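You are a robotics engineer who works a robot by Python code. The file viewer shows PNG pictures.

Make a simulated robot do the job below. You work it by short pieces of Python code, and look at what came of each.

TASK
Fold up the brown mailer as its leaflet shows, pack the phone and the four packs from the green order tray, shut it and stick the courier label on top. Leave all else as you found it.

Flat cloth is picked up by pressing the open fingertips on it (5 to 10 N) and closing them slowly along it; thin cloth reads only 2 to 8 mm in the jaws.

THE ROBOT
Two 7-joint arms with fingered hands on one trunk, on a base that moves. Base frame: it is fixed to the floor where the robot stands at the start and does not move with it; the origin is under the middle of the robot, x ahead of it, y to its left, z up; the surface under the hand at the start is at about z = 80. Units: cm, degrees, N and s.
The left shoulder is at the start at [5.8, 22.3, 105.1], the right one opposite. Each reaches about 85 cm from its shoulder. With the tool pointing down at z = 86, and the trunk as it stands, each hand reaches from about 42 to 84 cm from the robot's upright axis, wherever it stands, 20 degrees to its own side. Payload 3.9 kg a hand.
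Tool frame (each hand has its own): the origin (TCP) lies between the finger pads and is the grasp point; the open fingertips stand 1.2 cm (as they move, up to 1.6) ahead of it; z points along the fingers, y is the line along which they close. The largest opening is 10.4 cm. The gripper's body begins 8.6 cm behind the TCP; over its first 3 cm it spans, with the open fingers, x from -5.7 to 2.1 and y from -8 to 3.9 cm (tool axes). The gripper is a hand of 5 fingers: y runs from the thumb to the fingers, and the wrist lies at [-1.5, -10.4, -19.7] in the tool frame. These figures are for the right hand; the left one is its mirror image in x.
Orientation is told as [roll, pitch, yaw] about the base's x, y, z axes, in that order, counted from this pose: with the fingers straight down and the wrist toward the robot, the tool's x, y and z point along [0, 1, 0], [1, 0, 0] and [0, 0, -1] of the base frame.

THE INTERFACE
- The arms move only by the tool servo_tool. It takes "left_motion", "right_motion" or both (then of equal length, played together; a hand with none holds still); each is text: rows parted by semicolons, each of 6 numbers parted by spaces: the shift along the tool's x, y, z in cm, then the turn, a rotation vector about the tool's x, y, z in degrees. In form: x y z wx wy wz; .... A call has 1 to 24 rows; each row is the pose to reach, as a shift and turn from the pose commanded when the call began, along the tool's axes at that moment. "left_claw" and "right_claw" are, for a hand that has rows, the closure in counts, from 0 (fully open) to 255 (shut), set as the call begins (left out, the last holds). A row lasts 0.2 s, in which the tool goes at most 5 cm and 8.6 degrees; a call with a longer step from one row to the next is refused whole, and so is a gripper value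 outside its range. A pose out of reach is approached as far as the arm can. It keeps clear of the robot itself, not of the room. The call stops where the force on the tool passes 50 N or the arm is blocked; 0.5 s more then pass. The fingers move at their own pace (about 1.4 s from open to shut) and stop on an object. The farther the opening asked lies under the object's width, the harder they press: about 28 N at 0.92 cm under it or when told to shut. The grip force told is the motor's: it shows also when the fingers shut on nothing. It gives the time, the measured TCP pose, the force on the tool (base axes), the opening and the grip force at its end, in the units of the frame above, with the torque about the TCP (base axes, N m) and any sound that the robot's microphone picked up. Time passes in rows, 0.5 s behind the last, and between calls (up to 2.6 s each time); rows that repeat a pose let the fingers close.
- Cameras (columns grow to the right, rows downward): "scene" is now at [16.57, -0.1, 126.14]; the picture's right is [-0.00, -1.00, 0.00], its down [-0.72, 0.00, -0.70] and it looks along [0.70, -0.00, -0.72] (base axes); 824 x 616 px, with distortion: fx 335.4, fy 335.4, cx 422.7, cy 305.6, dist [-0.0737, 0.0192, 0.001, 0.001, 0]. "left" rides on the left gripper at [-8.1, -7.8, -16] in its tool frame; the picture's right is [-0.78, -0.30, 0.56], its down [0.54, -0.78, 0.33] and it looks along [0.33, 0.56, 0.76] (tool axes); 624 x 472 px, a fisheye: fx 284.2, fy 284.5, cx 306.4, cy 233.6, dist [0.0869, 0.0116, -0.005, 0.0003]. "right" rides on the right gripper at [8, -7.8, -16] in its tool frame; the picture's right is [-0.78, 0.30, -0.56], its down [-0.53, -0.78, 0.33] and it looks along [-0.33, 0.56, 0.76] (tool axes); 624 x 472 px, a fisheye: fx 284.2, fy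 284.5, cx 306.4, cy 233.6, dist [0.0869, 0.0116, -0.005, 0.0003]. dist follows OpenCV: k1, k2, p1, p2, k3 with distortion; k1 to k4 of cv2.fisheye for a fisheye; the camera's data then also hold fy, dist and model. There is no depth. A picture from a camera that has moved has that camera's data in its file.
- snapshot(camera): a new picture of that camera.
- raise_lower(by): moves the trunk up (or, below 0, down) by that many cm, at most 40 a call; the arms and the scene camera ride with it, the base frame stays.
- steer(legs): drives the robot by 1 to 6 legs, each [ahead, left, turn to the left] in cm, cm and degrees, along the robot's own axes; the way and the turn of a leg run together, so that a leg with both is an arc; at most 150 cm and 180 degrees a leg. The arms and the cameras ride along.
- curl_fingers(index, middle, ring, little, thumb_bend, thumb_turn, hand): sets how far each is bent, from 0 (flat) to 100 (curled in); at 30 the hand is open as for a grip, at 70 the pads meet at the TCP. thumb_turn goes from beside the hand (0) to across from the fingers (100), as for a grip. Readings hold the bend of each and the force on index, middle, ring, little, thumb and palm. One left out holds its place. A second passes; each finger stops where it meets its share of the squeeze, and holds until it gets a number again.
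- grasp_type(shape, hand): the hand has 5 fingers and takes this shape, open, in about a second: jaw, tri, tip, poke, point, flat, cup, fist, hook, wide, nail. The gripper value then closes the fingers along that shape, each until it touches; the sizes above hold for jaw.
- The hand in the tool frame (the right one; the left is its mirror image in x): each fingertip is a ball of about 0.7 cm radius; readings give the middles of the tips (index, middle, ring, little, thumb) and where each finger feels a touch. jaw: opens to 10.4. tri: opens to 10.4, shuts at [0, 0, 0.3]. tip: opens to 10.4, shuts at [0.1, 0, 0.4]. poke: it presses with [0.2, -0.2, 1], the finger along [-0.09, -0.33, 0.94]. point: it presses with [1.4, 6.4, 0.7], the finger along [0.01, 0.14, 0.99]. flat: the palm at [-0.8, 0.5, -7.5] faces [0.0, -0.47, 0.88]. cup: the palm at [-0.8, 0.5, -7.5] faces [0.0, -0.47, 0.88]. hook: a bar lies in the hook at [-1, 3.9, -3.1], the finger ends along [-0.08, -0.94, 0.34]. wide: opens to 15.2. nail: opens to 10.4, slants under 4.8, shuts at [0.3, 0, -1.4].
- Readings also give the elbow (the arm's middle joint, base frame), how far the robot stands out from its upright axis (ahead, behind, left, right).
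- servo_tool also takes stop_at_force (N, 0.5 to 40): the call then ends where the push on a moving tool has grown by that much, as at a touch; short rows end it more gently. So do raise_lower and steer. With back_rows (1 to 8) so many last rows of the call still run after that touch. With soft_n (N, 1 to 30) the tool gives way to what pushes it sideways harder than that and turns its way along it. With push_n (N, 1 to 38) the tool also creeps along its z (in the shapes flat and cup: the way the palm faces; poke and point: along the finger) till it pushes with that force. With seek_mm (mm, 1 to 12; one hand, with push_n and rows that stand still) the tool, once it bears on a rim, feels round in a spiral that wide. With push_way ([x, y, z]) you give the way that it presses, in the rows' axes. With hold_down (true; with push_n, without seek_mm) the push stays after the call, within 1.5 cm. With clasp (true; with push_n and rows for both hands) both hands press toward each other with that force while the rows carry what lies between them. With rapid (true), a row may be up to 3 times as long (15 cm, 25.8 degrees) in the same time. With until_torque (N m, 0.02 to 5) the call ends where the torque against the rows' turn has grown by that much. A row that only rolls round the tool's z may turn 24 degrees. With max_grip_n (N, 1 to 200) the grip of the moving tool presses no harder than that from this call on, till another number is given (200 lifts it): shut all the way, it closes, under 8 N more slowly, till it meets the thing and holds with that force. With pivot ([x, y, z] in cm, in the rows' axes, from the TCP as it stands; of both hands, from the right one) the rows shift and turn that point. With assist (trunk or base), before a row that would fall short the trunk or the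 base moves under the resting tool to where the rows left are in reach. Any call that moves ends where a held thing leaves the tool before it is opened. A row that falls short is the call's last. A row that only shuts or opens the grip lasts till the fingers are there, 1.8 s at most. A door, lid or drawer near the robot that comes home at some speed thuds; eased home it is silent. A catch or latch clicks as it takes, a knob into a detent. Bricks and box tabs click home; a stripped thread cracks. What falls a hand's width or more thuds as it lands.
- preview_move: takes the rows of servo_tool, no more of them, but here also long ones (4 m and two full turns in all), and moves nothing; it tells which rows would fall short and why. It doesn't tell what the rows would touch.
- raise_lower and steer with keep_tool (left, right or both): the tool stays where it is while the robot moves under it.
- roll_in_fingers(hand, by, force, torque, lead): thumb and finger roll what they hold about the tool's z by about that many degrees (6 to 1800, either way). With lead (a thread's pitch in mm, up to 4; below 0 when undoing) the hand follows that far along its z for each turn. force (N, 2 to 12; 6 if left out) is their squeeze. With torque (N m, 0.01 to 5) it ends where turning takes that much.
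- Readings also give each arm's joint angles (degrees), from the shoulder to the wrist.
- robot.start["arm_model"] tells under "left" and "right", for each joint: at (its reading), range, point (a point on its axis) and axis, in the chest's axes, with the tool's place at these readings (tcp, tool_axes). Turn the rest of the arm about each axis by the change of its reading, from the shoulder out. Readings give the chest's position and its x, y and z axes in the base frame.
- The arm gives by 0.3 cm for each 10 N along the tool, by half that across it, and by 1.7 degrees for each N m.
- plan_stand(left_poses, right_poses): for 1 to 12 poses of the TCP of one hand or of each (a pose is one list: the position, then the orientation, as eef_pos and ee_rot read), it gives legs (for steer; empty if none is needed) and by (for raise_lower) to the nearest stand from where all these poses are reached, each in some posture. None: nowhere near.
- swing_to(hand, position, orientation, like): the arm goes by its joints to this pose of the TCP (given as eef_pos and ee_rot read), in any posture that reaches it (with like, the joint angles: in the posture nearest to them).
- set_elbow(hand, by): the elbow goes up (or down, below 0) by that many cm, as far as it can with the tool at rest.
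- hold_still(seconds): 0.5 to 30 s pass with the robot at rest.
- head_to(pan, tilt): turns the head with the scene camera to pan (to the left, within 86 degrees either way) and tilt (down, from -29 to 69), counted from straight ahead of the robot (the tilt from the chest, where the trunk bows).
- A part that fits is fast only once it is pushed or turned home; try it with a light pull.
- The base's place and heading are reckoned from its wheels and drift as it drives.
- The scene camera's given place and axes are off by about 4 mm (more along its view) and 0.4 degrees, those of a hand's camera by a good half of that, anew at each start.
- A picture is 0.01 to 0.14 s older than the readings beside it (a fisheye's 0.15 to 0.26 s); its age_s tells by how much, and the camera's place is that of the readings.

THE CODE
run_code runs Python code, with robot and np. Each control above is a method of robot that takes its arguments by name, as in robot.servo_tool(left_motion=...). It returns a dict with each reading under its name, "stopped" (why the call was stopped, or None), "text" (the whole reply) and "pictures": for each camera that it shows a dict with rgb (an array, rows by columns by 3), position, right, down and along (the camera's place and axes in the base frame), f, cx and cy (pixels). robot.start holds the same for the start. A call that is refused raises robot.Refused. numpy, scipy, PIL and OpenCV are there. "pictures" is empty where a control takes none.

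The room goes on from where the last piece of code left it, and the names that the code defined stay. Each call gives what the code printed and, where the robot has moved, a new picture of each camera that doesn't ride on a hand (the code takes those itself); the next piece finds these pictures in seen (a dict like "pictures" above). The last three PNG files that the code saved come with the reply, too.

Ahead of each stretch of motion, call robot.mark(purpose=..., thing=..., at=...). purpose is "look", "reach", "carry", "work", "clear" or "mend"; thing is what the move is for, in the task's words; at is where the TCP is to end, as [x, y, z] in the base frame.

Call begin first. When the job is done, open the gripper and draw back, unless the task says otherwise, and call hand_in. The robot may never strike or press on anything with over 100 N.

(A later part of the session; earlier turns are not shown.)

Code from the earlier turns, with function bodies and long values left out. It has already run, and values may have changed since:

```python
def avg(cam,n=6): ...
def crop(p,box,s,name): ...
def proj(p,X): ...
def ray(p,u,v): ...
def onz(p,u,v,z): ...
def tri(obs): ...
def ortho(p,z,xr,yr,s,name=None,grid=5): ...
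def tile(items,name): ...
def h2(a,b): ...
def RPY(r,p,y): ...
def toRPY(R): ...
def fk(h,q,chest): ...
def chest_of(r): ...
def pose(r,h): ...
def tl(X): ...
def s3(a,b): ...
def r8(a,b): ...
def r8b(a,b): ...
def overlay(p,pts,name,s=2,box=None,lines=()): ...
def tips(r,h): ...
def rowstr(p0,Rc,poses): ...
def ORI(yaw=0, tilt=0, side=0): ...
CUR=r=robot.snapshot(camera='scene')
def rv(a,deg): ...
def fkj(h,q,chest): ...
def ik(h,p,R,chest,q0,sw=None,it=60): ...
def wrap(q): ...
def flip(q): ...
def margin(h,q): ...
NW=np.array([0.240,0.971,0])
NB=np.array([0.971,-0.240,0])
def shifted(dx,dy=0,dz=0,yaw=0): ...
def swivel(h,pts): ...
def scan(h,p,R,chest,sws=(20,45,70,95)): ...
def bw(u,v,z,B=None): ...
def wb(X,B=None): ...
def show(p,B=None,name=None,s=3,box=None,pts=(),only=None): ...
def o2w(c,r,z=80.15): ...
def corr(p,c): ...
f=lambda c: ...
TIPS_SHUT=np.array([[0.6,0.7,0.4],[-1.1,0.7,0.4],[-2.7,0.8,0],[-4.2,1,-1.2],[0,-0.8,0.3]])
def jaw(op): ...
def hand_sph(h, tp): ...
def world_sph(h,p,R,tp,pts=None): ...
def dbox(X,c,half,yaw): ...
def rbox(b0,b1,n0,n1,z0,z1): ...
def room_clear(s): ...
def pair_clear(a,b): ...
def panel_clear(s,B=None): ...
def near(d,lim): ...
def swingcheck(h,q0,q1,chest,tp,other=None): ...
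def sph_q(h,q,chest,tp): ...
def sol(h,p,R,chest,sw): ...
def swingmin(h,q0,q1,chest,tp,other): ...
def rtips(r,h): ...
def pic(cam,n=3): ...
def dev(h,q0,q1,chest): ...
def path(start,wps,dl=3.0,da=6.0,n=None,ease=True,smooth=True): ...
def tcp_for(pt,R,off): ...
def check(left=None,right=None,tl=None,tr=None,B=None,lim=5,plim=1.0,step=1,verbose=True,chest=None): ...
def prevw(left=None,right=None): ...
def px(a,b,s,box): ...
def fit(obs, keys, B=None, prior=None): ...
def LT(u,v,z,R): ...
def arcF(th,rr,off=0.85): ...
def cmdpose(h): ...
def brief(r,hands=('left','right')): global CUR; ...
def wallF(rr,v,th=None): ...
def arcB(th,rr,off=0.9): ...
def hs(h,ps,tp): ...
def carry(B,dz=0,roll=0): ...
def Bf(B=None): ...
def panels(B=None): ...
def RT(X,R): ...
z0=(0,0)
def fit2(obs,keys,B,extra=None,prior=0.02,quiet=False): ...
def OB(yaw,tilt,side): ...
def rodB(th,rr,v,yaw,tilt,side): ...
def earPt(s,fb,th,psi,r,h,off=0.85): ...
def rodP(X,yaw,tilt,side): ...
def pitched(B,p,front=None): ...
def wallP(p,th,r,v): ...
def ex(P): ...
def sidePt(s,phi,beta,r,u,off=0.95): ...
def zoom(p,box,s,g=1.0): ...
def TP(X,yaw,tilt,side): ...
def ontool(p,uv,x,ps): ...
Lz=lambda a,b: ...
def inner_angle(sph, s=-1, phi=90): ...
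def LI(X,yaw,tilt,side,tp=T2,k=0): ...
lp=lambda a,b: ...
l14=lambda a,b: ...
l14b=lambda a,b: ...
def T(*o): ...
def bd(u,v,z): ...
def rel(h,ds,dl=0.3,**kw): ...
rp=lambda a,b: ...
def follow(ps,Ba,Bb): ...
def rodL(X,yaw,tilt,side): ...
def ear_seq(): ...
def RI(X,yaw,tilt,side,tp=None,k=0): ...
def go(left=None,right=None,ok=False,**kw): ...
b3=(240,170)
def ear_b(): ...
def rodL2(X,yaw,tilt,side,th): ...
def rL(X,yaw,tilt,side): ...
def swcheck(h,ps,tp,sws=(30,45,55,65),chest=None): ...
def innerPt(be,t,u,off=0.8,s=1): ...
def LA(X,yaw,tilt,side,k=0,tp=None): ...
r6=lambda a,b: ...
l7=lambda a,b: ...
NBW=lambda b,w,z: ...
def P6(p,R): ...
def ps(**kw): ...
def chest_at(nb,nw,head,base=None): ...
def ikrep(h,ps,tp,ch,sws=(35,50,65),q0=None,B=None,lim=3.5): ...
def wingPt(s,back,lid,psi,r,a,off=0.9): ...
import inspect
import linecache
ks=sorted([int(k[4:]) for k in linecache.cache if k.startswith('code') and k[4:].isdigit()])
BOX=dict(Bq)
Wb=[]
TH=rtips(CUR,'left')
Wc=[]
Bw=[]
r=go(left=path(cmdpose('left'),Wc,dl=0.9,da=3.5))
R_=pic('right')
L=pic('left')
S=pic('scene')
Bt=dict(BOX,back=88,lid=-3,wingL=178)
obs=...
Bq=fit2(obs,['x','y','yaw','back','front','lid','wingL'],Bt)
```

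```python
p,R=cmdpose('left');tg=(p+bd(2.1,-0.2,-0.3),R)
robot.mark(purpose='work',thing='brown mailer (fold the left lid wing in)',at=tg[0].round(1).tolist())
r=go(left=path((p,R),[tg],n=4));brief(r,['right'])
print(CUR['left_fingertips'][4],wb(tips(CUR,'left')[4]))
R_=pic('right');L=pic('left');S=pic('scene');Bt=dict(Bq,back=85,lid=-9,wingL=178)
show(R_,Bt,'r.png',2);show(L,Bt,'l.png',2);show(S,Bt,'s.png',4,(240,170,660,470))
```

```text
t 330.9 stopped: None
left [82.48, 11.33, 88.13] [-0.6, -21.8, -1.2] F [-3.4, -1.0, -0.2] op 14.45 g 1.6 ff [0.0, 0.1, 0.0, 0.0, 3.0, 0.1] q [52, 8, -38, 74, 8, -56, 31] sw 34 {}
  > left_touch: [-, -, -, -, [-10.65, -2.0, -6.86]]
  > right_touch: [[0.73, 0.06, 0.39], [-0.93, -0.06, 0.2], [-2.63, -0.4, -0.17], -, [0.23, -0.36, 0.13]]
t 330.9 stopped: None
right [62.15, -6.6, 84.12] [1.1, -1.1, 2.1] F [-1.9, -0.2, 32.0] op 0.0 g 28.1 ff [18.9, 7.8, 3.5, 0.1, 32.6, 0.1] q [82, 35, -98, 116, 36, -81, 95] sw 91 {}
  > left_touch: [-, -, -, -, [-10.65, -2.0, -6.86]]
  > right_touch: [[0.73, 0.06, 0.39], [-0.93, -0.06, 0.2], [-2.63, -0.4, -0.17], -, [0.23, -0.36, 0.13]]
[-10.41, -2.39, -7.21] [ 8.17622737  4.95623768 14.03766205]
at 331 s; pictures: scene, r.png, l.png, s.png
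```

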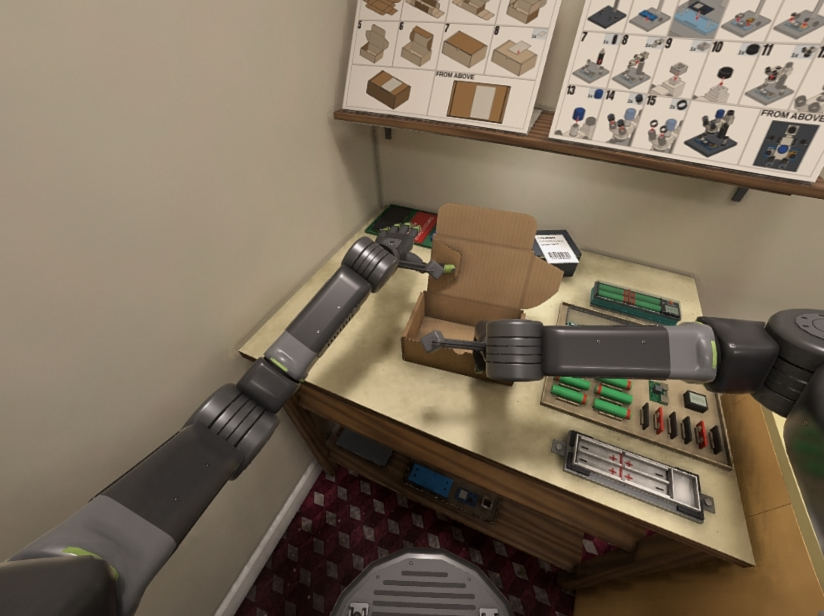

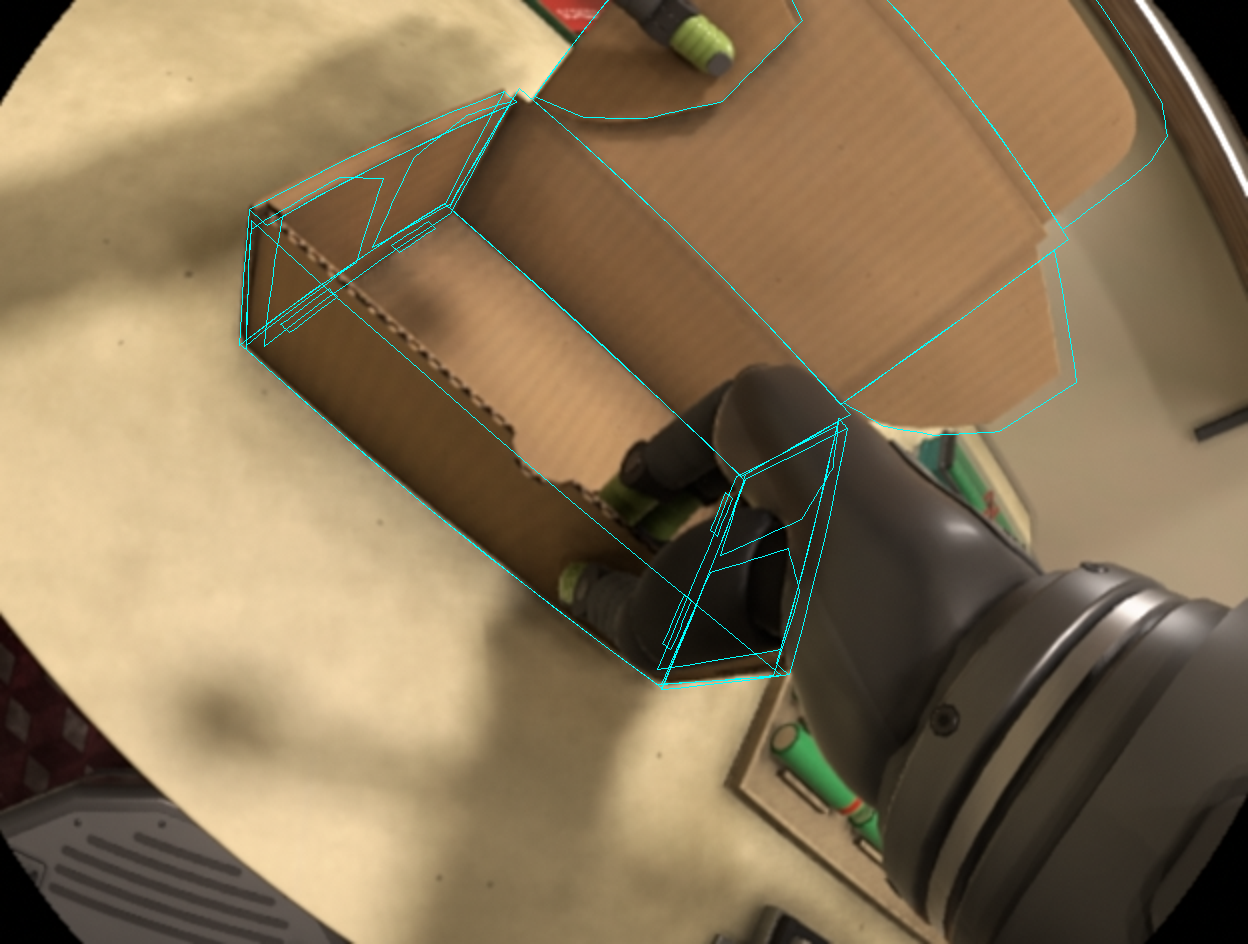

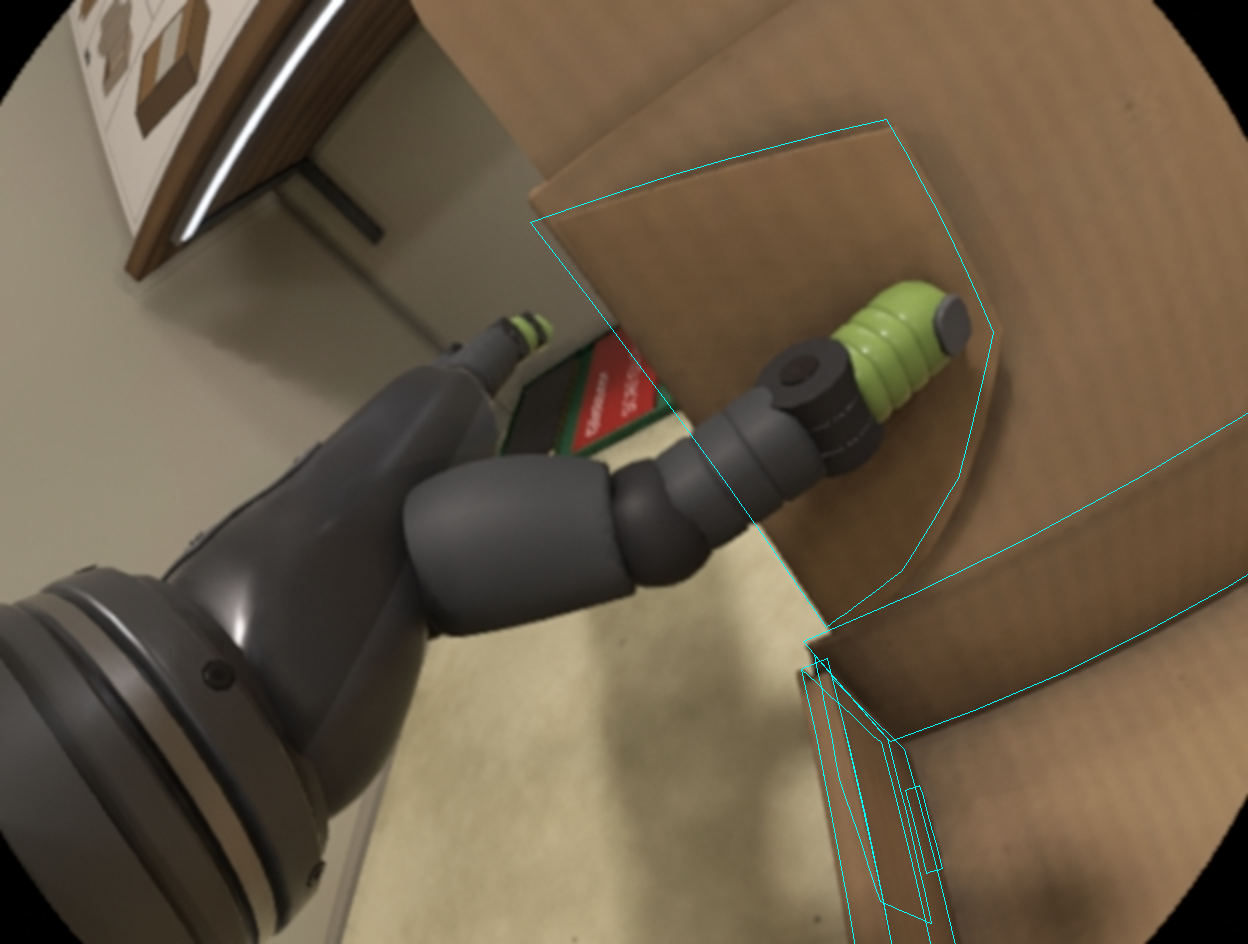

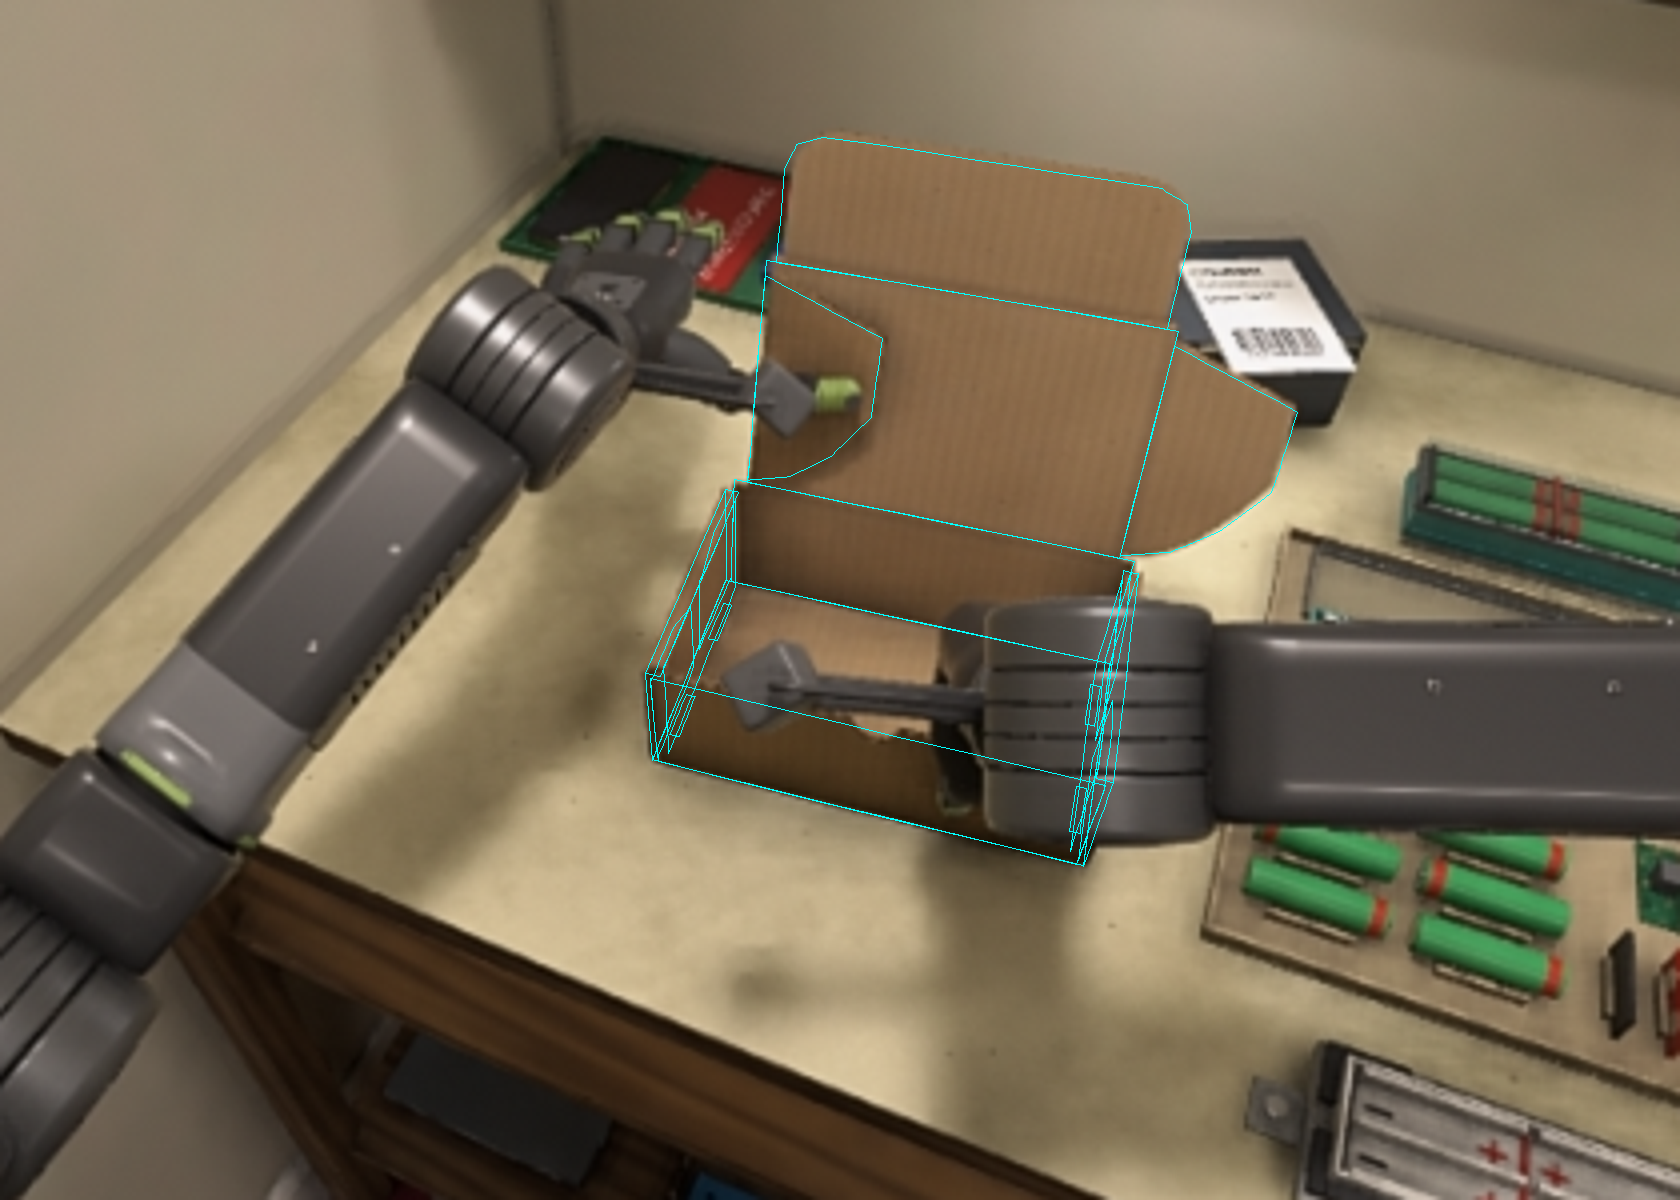

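```python
B6=dict(BOX,yaw=-14,wingL=88,back=87,lid=-1);c=NBW(66,9.3,0);B6.update(x=c[0],y=c[1])
def keyposes():
    K={'rim':((NBW(96.9,34,81.5),ORI(-14,10,0)),TIPS_SHUT,[45,20,-40,60,10,-45,20]),'rimP':((NBW(75.7,33,81.5),ORI(-14,10,0)),TIPS_SHUT,[45,20,-40,60,10,-45,20])}
    for k,(b,w,yaw,op) in {'phone':(84,48.7,76,8),'red+':(84,39.3,76,8.5),'red-':(84,39.3,-104,8.5),'blue-':(84,31.5,-104,6),'yellow':(84.7,22.9,-86,7),'purple':(86.5,15.6,-104,6)}.items():
        K[k]=((NBW(b,w,81.5),ORI(yaw,0,0)),jaw(op),[45,20,-40,70,60,-75,-60] if yaw<0 else [30,40,0,70,-40,-60,130])
    for z in (82,90.5): K['pl%d'%z]=((bw(0,-1,z-80,B6),ORI(-14,0,0)),jaw(7),[30,30,-20,120,0,-80,40])
    return K
def table(nb,nw,hd,sws=(35,55),K=None):
    ch=chest_at(nb,nw,hd);sh=fkj('left',np.array(CUR['left_joint angles']),ch)[2][1];print('==== stand',nb,nw,hd,'shoulder',round(sh@NB,1),round(sh@NW,1),sh[2].round(1))
    for k,(p_,tp,q0) in (K or keyposes()).items():
        o=''
        for sw in sws:
            q1,e,pts=ik('left',p_[0],p_[1],ch,np.array(q0,float),sw,it=120);s=world_sph('left',*p_,tp,pts);m=margin('left',q1)
            o+=f" | sw{sw} {'FAIL%.1f '%e if e>.3 else ''}d{np.linalg.norm(pts[5]-pts[1]):.0f} J{m.argmin()+1}:{m.min():.0f} wall {room_clear(s)['wallL']:.1f}"
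        print(f'{k:7s}',o)
for st in [(18.5,5,-38),(18.5,0,-38),(18.5,2,-45),(18.5,2,-30)]: table(*st)
```

```text
==== stand 18.5 5 -38 shoulder 29.9 24.6 114.9
rim      | sw35 d57 J4:58 wall 12.7 | sw55 d57 J4:58 wall 9.2
rimP     | sw35 d37 J4:29 wall 8.8 | sw55 d37 J4:29 wall 2.0
phone    | sw35 d56 J6:13 wall 3.0 | sw55 d56 J6:14 wall 3.0
red+     | sw35 d54 J6:4 wall 12.3 | sw55 d54 J6:5 wall 10.6
red-     | sw35 d63 J6:17 wall 0.2 | sw55 d63 J6:21 wall 0.2
blue-    | sw35 d60 J6:18 wall 8.0 | sw55 d60 J6:25 wall 8.0
yellow   | sw35 d55 J6:30 wall 13.0 | sw55 d55 J6:40 wall 9.2
purple   | sw35 d60 J6:27 wall 19.0 | sw55 d60 J6:35 wall 16.5
pl82     | sw35 d32 J6:12 wall 16.2 | sw55 d32 J6:14 wall 11.8
pl90     | sw35 d30 J6:-4 wall 18.8 | sw55 d30 J6:2 wall 13.5
==== stand 18.5 0 -38 shoulder 29.9 19.6 114.9
rim      | sw35 d58 J4:53 wall 15.6 | sw55 d58 J4:53 wall 12.9
rimP     | sw35 d39 J4:32 wall 12.9 | sw55 d39 J4:32 wall 6.4
phone    | sw35 d57 J6:18 wall 3.0 | sw55 d57 J6:20 wall 3.0
red+     | sw35 d55 J6:8 wall 12.3 | sw55 d55 J6:10 wall 12.3
red-     | sw35 FAIL15.8 d63 J4:8 wall 0.2 | sw55 FAIL17.0 d63 J4:4 wall 0.2
blue-    | sw35 d61 J6:16 wall 8.0 | sw55 d61 J6:22 wall 8.0
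yellow   | sw35 d56 J6:28 wall 16.3 | sw55 d56 J6:38 wall 12.7
purple   | sw35 d60 J6:24 wall 21.9 | sw55 d60 J6:32 wall 19.4
pl82     | sw35 d30 J4:14 wall 18.1 | sw55 d30 J4:14 wall 12.8
pl90     | sw35 d28 J6:-2 wall 20.0 | sw55 d28 J6:5 wall 14.0
==== stand 18.5 2 -45 shoulder 32.2 20.1 114.9
rim      | sw35 d56 J6:61 wall 14.8 | sw55 d56 J4:62 wall 11.0
rimP     | sw35 d37 J4:28 wall 12.8 | sw55 d37 J4:28 wall 6.0
phone    | sw35 d55 J6:14 wall 3.0 | sw55 d55 J6:16 wall 3.0
red+     | sw35 d53 J6:4 wall 12.3 | sw55 d53 J6:6 wall 12.0
red-     | sw35 d62 J6:14 wall 0.2 | sw55 d63 J6:18 wall 0.2
blue-    | sw35 d59 J6:14 wall 8.0 | sw55 d59 J6:22 wall 8.0
yellow   | sw35 d54 J6:26 wall 15.0 | sw55 d54 J6:38 wall 10.9
purple   | sw35 d58 J6:23 wall 20.0 | sw55 d58 J6:32 wall 16.8
pl82     | sw35 d29 J4:11 wall 17.3 | sw55 d29 J4:11 wall 12.3
pl90     | sw35 d26 J6:-5 wall 19.8 | sw55 d26 J6:2 wall 13.8
==== stand 18.5 2 -30 shoulder 27.1 23.0 114.9
rim      | sw35 d60 J4:44 wall 15.4 | sw55 d60 J4:44 wall 12.7
rimP     | sw35 d40 J4:35 wall 10.1 | sw55 d40 J4:35 wall 3.7
phone    | sw35 d59 J6:20 wall 3.0 | sw55 d59 J6:21 wall 3.0
red+     | sw35 d57 J6:10 wall 12.3 | sw55 d57 J6:11 wall 12.3
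red-     | sw35 FAIL3.1 d62 J4:5 wall 0.2 | sw55 FAIL19.9 d63 J4:8 wall 0.2
blue-    | sw35 d63 J4:15 wall 8.0 | sw55 d63 J4:15 wall 8.0
yellow   | sw35 d58 J6:31 wall 15.5 | sw55 d58 J6:40 wall 12.5
purple   | sw35 d63 J4:21 wall 23.2 | sw55 d63 J4:21 wall 22.1
pl82     | sw35 d34 J6:15 wall 17.4 | sw55 d34 J6:18 wall 12.6
pl90     | sw35 d32 J6:0 wall 19.3 | sw55 d32 J6:6 wall 13.7
at 331 s; pictures: none, as the robot has not moved
```

```python
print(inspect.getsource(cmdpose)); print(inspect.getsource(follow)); print(CUR['text'])
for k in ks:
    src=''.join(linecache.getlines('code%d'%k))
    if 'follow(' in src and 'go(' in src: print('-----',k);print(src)
for uv in [(1293,532),(1203,935),(1268,620),(1225,828)]:
    X=onz(S,*px(*uv,4,b3),81.0);print(uv,round(X@NB,1),round(X@NW,1))
```

```text
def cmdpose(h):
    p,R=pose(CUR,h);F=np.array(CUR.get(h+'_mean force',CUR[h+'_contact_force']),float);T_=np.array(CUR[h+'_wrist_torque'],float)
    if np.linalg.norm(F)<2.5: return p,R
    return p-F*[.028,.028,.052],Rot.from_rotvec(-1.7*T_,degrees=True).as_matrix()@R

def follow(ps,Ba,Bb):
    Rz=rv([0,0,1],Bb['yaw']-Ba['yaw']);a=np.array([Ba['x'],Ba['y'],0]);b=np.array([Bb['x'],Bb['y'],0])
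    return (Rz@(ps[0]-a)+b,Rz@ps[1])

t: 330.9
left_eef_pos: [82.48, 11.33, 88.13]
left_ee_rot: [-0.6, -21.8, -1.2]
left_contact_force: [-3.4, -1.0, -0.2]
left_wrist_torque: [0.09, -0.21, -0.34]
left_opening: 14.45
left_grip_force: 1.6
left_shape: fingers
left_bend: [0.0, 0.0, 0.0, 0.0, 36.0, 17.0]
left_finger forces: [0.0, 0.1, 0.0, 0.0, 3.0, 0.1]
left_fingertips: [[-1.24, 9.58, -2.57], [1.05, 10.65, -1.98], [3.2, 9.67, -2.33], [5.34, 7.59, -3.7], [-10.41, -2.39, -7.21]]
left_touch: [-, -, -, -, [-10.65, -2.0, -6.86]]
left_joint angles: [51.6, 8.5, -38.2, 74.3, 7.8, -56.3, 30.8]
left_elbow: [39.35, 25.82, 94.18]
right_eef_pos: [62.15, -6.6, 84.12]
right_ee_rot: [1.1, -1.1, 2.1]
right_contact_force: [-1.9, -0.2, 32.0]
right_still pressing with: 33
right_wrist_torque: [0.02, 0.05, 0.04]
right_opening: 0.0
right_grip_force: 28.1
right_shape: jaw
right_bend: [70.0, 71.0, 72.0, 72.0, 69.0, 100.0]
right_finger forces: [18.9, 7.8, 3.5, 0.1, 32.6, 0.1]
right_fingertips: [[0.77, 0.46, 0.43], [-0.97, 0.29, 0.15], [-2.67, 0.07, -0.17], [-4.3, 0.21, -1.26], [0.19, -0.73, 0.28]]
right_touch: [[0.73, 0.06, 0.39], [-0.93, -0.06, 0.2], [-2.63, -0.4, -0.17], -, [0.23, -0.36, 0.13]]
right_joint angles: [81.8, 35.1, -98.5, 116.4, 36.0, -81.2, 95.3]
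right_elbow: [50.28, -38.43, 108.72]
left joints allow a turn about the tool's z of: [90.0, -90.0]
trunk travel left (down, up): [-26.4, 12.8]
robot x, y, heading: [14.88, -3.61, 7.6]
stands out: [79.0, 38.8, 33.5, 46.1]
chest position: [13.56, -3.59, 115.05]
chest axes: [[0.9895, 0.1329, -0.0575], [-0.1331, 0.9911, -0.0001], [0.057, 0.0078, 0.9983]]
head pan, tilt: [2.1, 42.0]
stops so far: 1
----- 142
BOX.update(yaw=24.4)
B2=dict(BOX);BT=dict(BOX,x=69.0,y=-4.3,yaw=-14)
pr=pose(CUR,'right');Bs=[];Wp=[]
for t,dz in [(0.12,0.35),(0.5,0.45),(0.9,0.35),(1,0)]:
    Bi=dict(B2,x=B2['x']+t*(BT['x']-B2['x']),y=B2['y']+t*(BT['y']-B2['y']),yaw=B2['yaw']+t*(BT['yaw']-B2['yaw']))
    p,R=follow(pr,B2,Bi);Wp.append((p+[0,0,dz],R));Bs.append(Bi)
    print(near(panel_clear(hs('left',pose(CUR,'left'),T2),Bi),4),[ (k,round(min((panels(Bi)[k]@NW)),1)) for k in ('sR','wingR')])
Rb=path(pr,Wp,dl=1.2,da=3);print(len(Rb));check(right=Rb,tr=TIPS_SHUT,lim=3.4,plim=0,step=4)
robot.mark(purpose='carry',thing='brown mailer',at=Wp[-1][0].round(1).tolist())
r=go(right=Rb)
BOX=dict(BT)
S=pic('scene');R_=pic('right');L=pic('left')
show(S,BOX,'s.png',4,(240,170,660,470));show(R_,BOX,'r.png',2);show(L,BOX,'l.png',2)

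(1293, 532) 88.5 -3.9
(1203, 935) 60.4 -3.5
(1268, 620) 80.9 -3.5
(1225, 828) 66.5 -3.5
at 331 s; pictures: none, as the robot has not moved
```

```python
TH=rtips(CUR,'left');BOX=dict(Bq,x=68.65,yaw=-7.1)
Wr=[rL((4.6,5.7,14.2),6,22,-1),rL((1.9,8.0,14.4),4,22,-1),rL((0.9,10.8,14.6),1,22,-1),rL((1.6,14.6,15.5),-4,21,-1)]
La=path(cmdpose('left'),Wr,dl=1.5,da=4);print(len(La));check(left=La,tl=TH,lim=3,plim=0,step=3)
robot.mark(purpose='clear',thing='brown mailer (left lid wing)',at=Wr[-1][0].round(1).tolist())
r=go(left=La,ok=True);brief(r,['right'])
print(CUR['left_fingertips'][4],wb(tips(CUR,'left')[4]))
R_=pic('right');L=pic('left');S=pic('scene');Bt=dict(BOX,back=87,lid=-1,wingL=88)
show(R_,Bt,'r.png',2);show(L,Bt,'l.png',2);show(S,Bt,'s.png',4,(240,170,660,470))
```

```text
11
0  l:[81.7 11.5 88.2] {} pair 7.2
3  l:[78.6 12.8 88.3] {} pair 6.7
6  l:[76.9 17.  88.6] {} pair 7.8
9  l:[78.2 20.  89.2] {} pair 11.6
10  l:[78.8 20.7 89.5] {} pair 12.7
t 333.7 stopped: None
left [78.7, 20.9, 89.57] [-1.0, -21.4, -10.7] F [0.4, -0.5, -0.3] op 14.49 g 0.0 ff [0.0, 0.1, 0.1, 0.1, 0.1, 0.0] q [49, 26, -35, 84, 34, -53, 14] sw 43 {}
  > right_touch: [[0.8, 0.12, 0.44], [-0.96, 0.01, 0.23], [-2.69, -0.38, -0.15], -, [0.19, -0.28, 0.17]]
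t 333.7 stopped: None
right [62.16, -6.59, 84.11] [1.0, -1.1, 2.1] F [-1.8, -0.8, 33.3] op 0.0 g 27.7 ff [18.9, 7.7, 3.5, 0.1, 32.7, 0.0] q [82, 35, -98, 116, 36, -81, 95] sw 91 {}
  > right_touch: [[0.8, 0.12, 0.44], [-0.96, 0.01, 0.23], [-2.69, -0.38, -0.15], -, [0.19, -0.28, 0.17]]
[-10.1, -3.22, -5.73] [ 1.27567046 15.08542871 13.8933506 ]
at 334 s; pictures: scene, r.png, l.png, s.png
```

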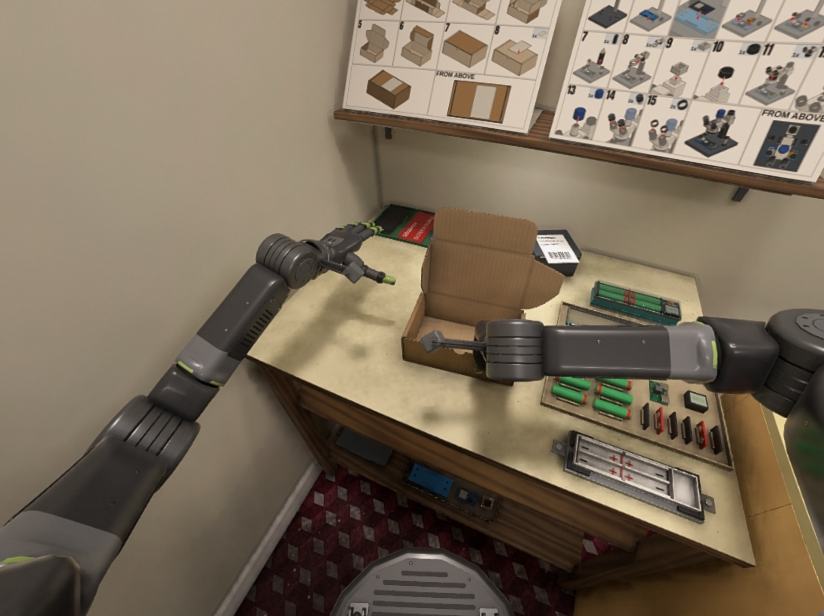

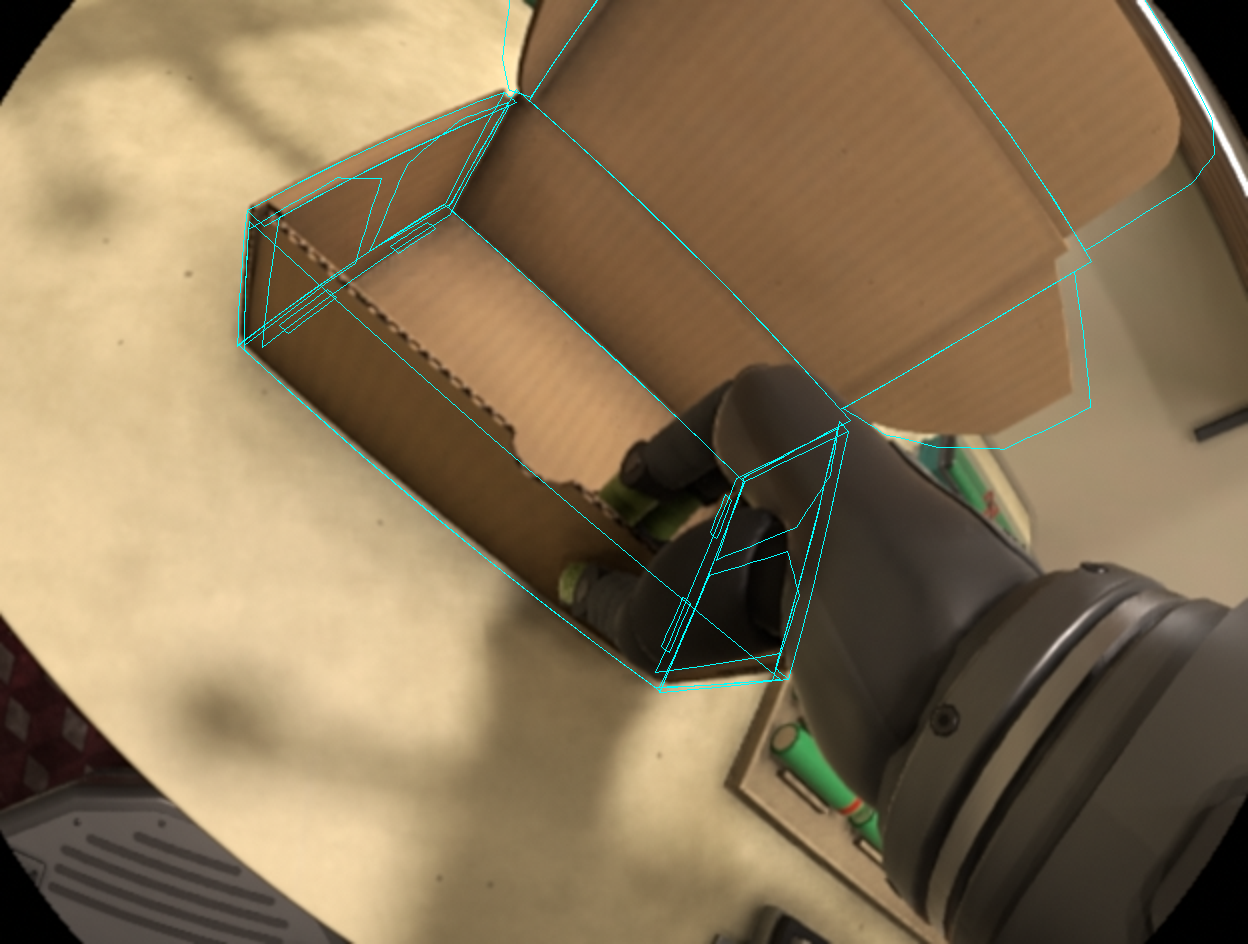

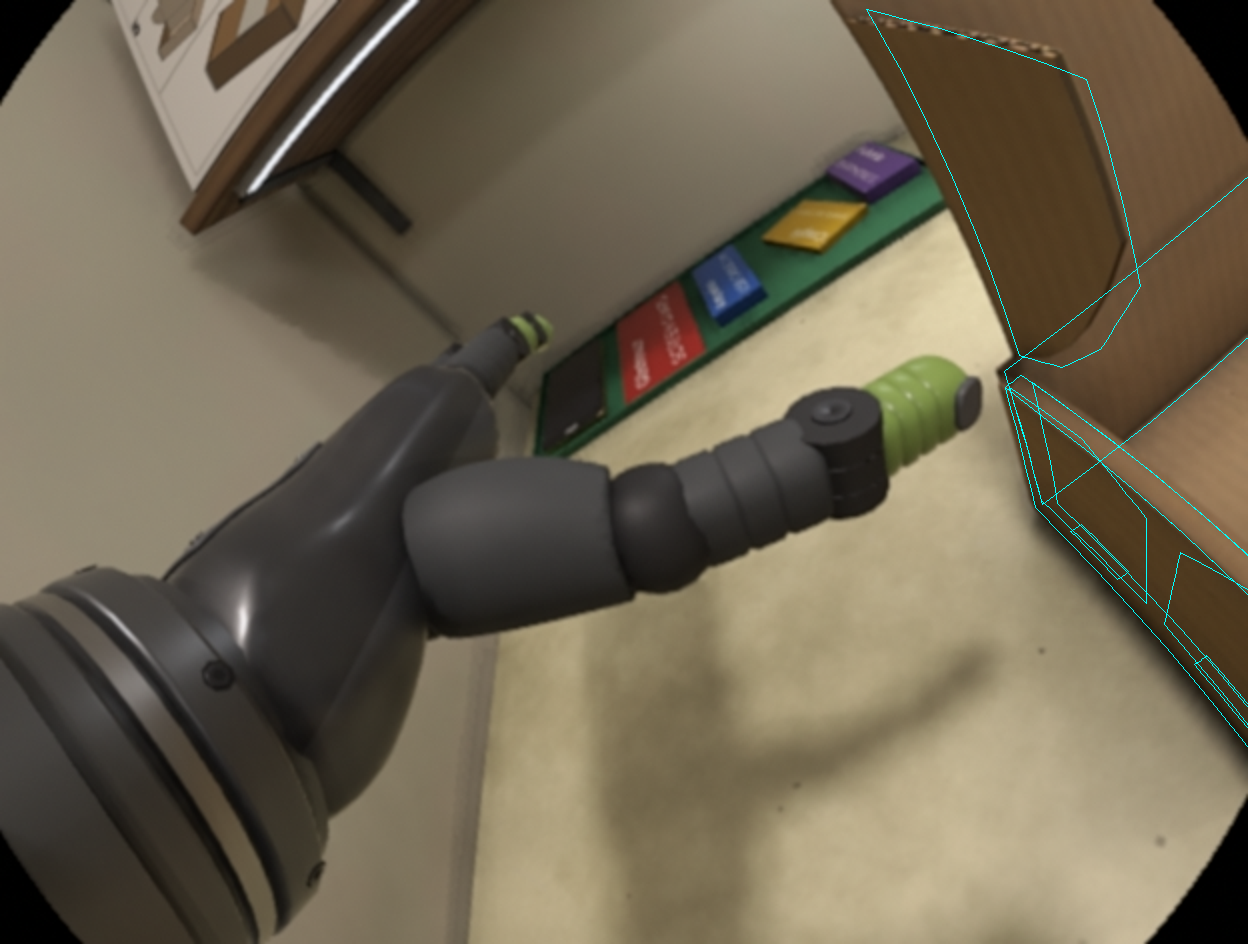

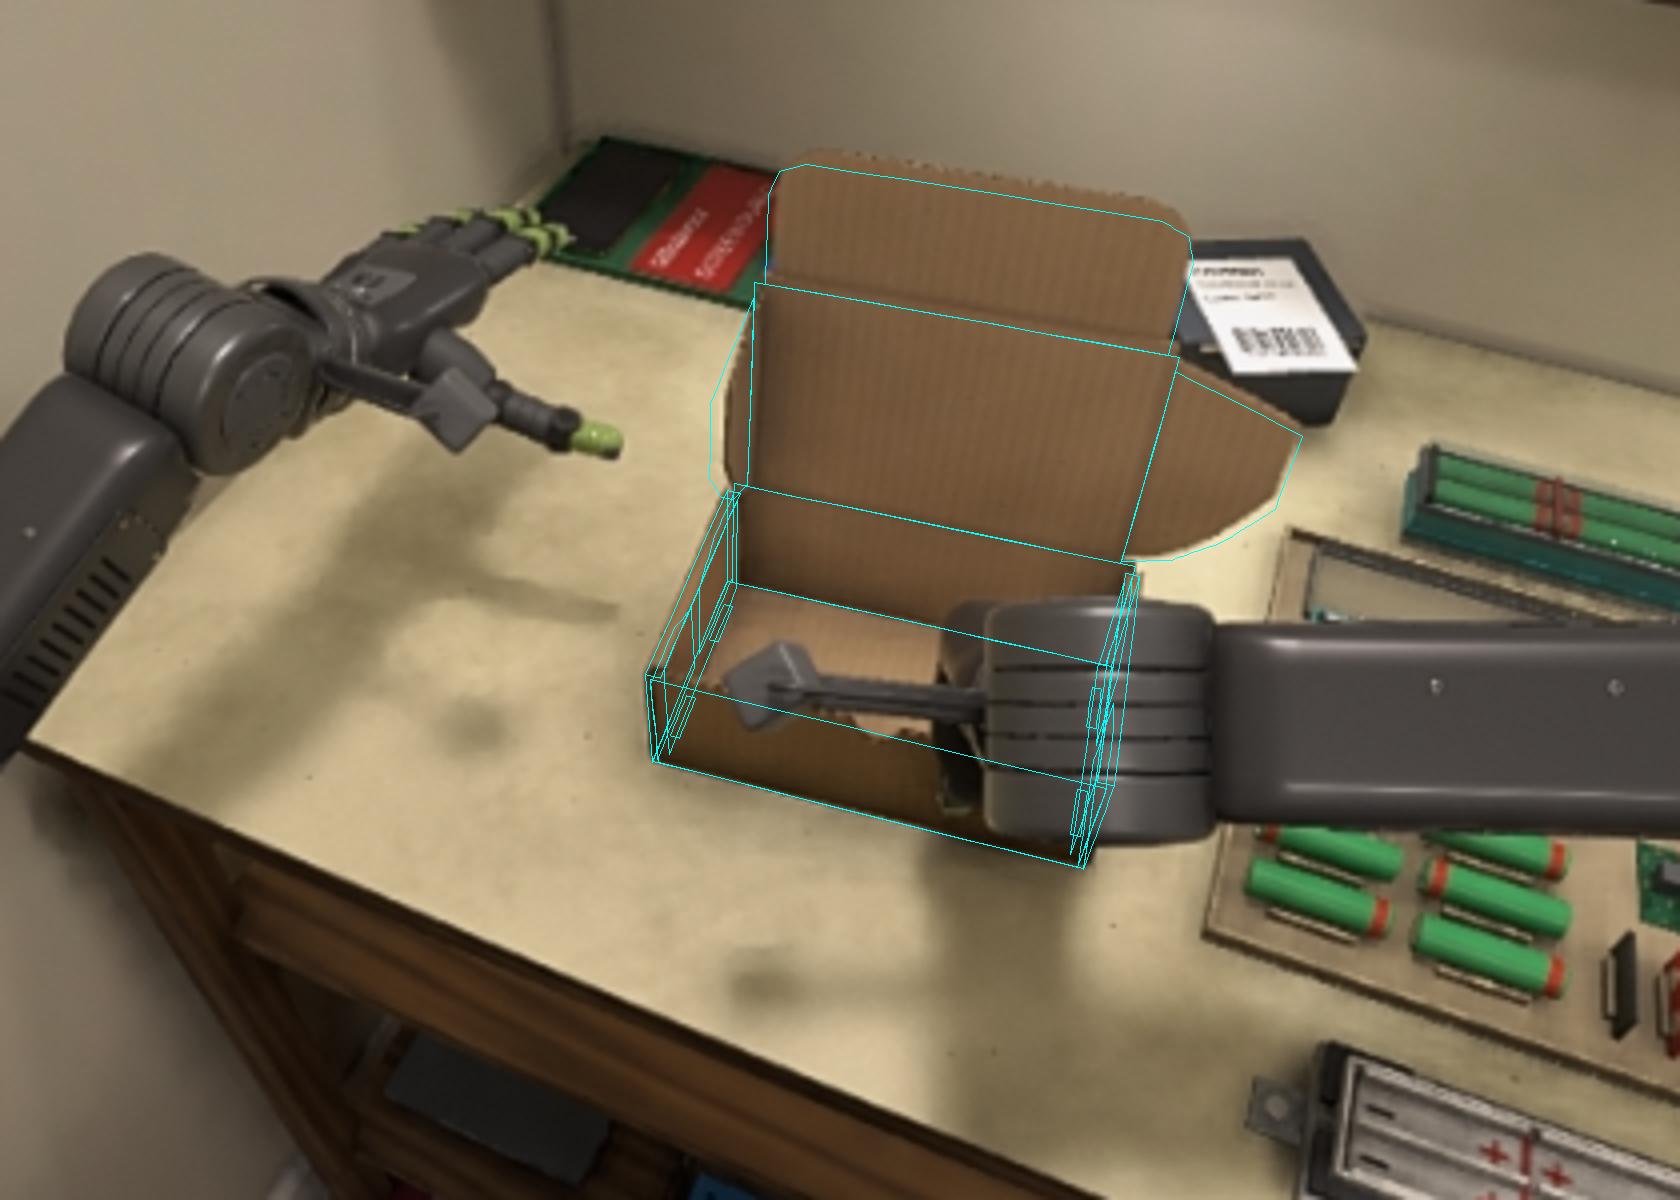

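```python
obs=[(S,px(1299,423,4,b3),'wingR',4),(S,px(652,763,4,b3),'base',3),(S,px(645,678,4,b3),'front',2),(S,px(762,270,4,b3),'lid',2),(S,px(1180,345,4,b3),'lid',3),(S,px(726,491,4,b3),'sL',2),(S,px(1135,560,4,b3),'back',3),
(R_,px(1068,248,2,z0),'lid',3),(R_,px(1072,393,2,z0),'wingR',4),(R_,px(990,435,2,z0),'wingR',3),(R_,px(250,208,2,z0),'front',2),(R_,px(243,343,2,z0),'base',3),(R_,px(503,90,2,z0),'sL',2),(R_,px(785,673,2,z0),'front',3),(R_,px(662,685,2,z0),'base',0),
(L,px(1060,55,2,z0),'wingL',4),(L,px(1124,243,2,z0),'wingL',3),(L,px(998,371,2,z0),'back',2),(L,px(1036,512,2,z0),'base',2)]
Bq=fit2(obs,['x','y','yaw','back','front','lid','wingL'],Bt)
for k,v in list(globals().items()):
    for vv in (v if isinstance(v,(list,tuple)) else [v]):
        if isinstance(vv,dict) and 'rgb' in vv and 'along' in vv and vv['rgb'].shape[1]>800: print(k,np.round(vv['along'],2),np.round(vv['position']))
from PIL import Image
Image.fromarray(robot.start['pictures']['scene']['rgb']).save('st.png')
```

```text
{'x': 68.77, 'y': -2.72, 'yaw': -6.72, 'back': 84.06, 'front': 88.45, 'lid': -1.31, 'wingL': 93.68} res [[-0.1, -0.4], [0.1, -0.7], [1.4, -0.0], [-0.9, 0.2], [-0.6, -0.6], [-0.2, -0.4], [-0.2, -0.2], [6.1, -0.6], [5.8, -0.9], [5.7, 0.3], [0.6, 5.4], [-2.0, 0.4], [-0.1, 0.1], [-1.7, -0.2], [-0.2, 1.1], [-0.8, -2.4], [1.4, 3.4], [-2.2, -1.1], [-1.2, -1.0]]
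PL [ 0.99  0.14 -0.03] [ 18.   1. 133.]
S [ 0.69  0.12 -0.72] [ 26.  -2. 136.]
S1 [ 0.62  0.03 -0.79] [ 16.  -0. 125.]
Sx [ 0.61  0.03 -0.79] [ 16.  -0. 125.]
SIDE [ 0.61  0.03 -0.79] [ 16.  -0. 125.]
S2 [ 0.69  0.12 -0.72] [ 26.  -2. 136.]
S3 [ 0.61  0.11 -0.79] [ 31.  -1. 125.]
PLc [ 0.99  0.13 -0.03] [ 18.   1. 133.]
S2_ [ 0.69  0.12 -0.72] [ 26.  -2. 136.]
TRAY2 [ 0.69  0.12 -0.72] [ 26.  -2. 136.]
at 334 s; pictures: st.png
```

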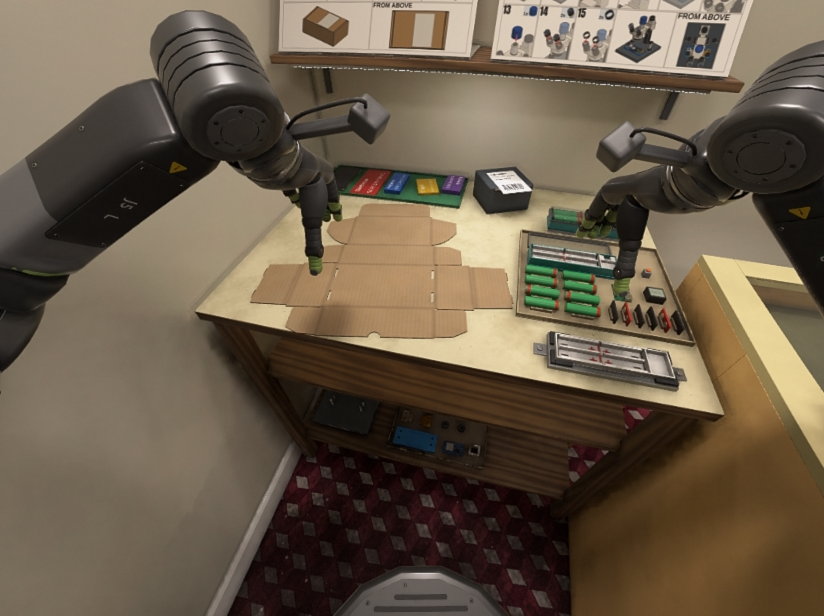

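```python
BOX=dict(Bq)
robot.mark(purpose='look',thing='room on the right of the robot',at=CUR['right_eef_pos'])
r=robot.head_to(pan=-72,tilt=25);brief(r,[])
SR=pic('scene');zoom(SR,(0,0,824,616),2,0.8).save('s.png');print(SR['position'],SR['along'])
```

```text
t 335.6 stopped: None
  > right_touch: [[0.8, 0.13, 0.42], [-0.82, -0.14, 0.18], [-2.71, -0.45, -0.1], -, [0.19, -0.3, 0.18]]
[ 20.94945348 -11.90628834 139.04267601] [ 0.36603262 -0.81887083 -0.44212068]
at 336 s; pictures: scene, s.png
```

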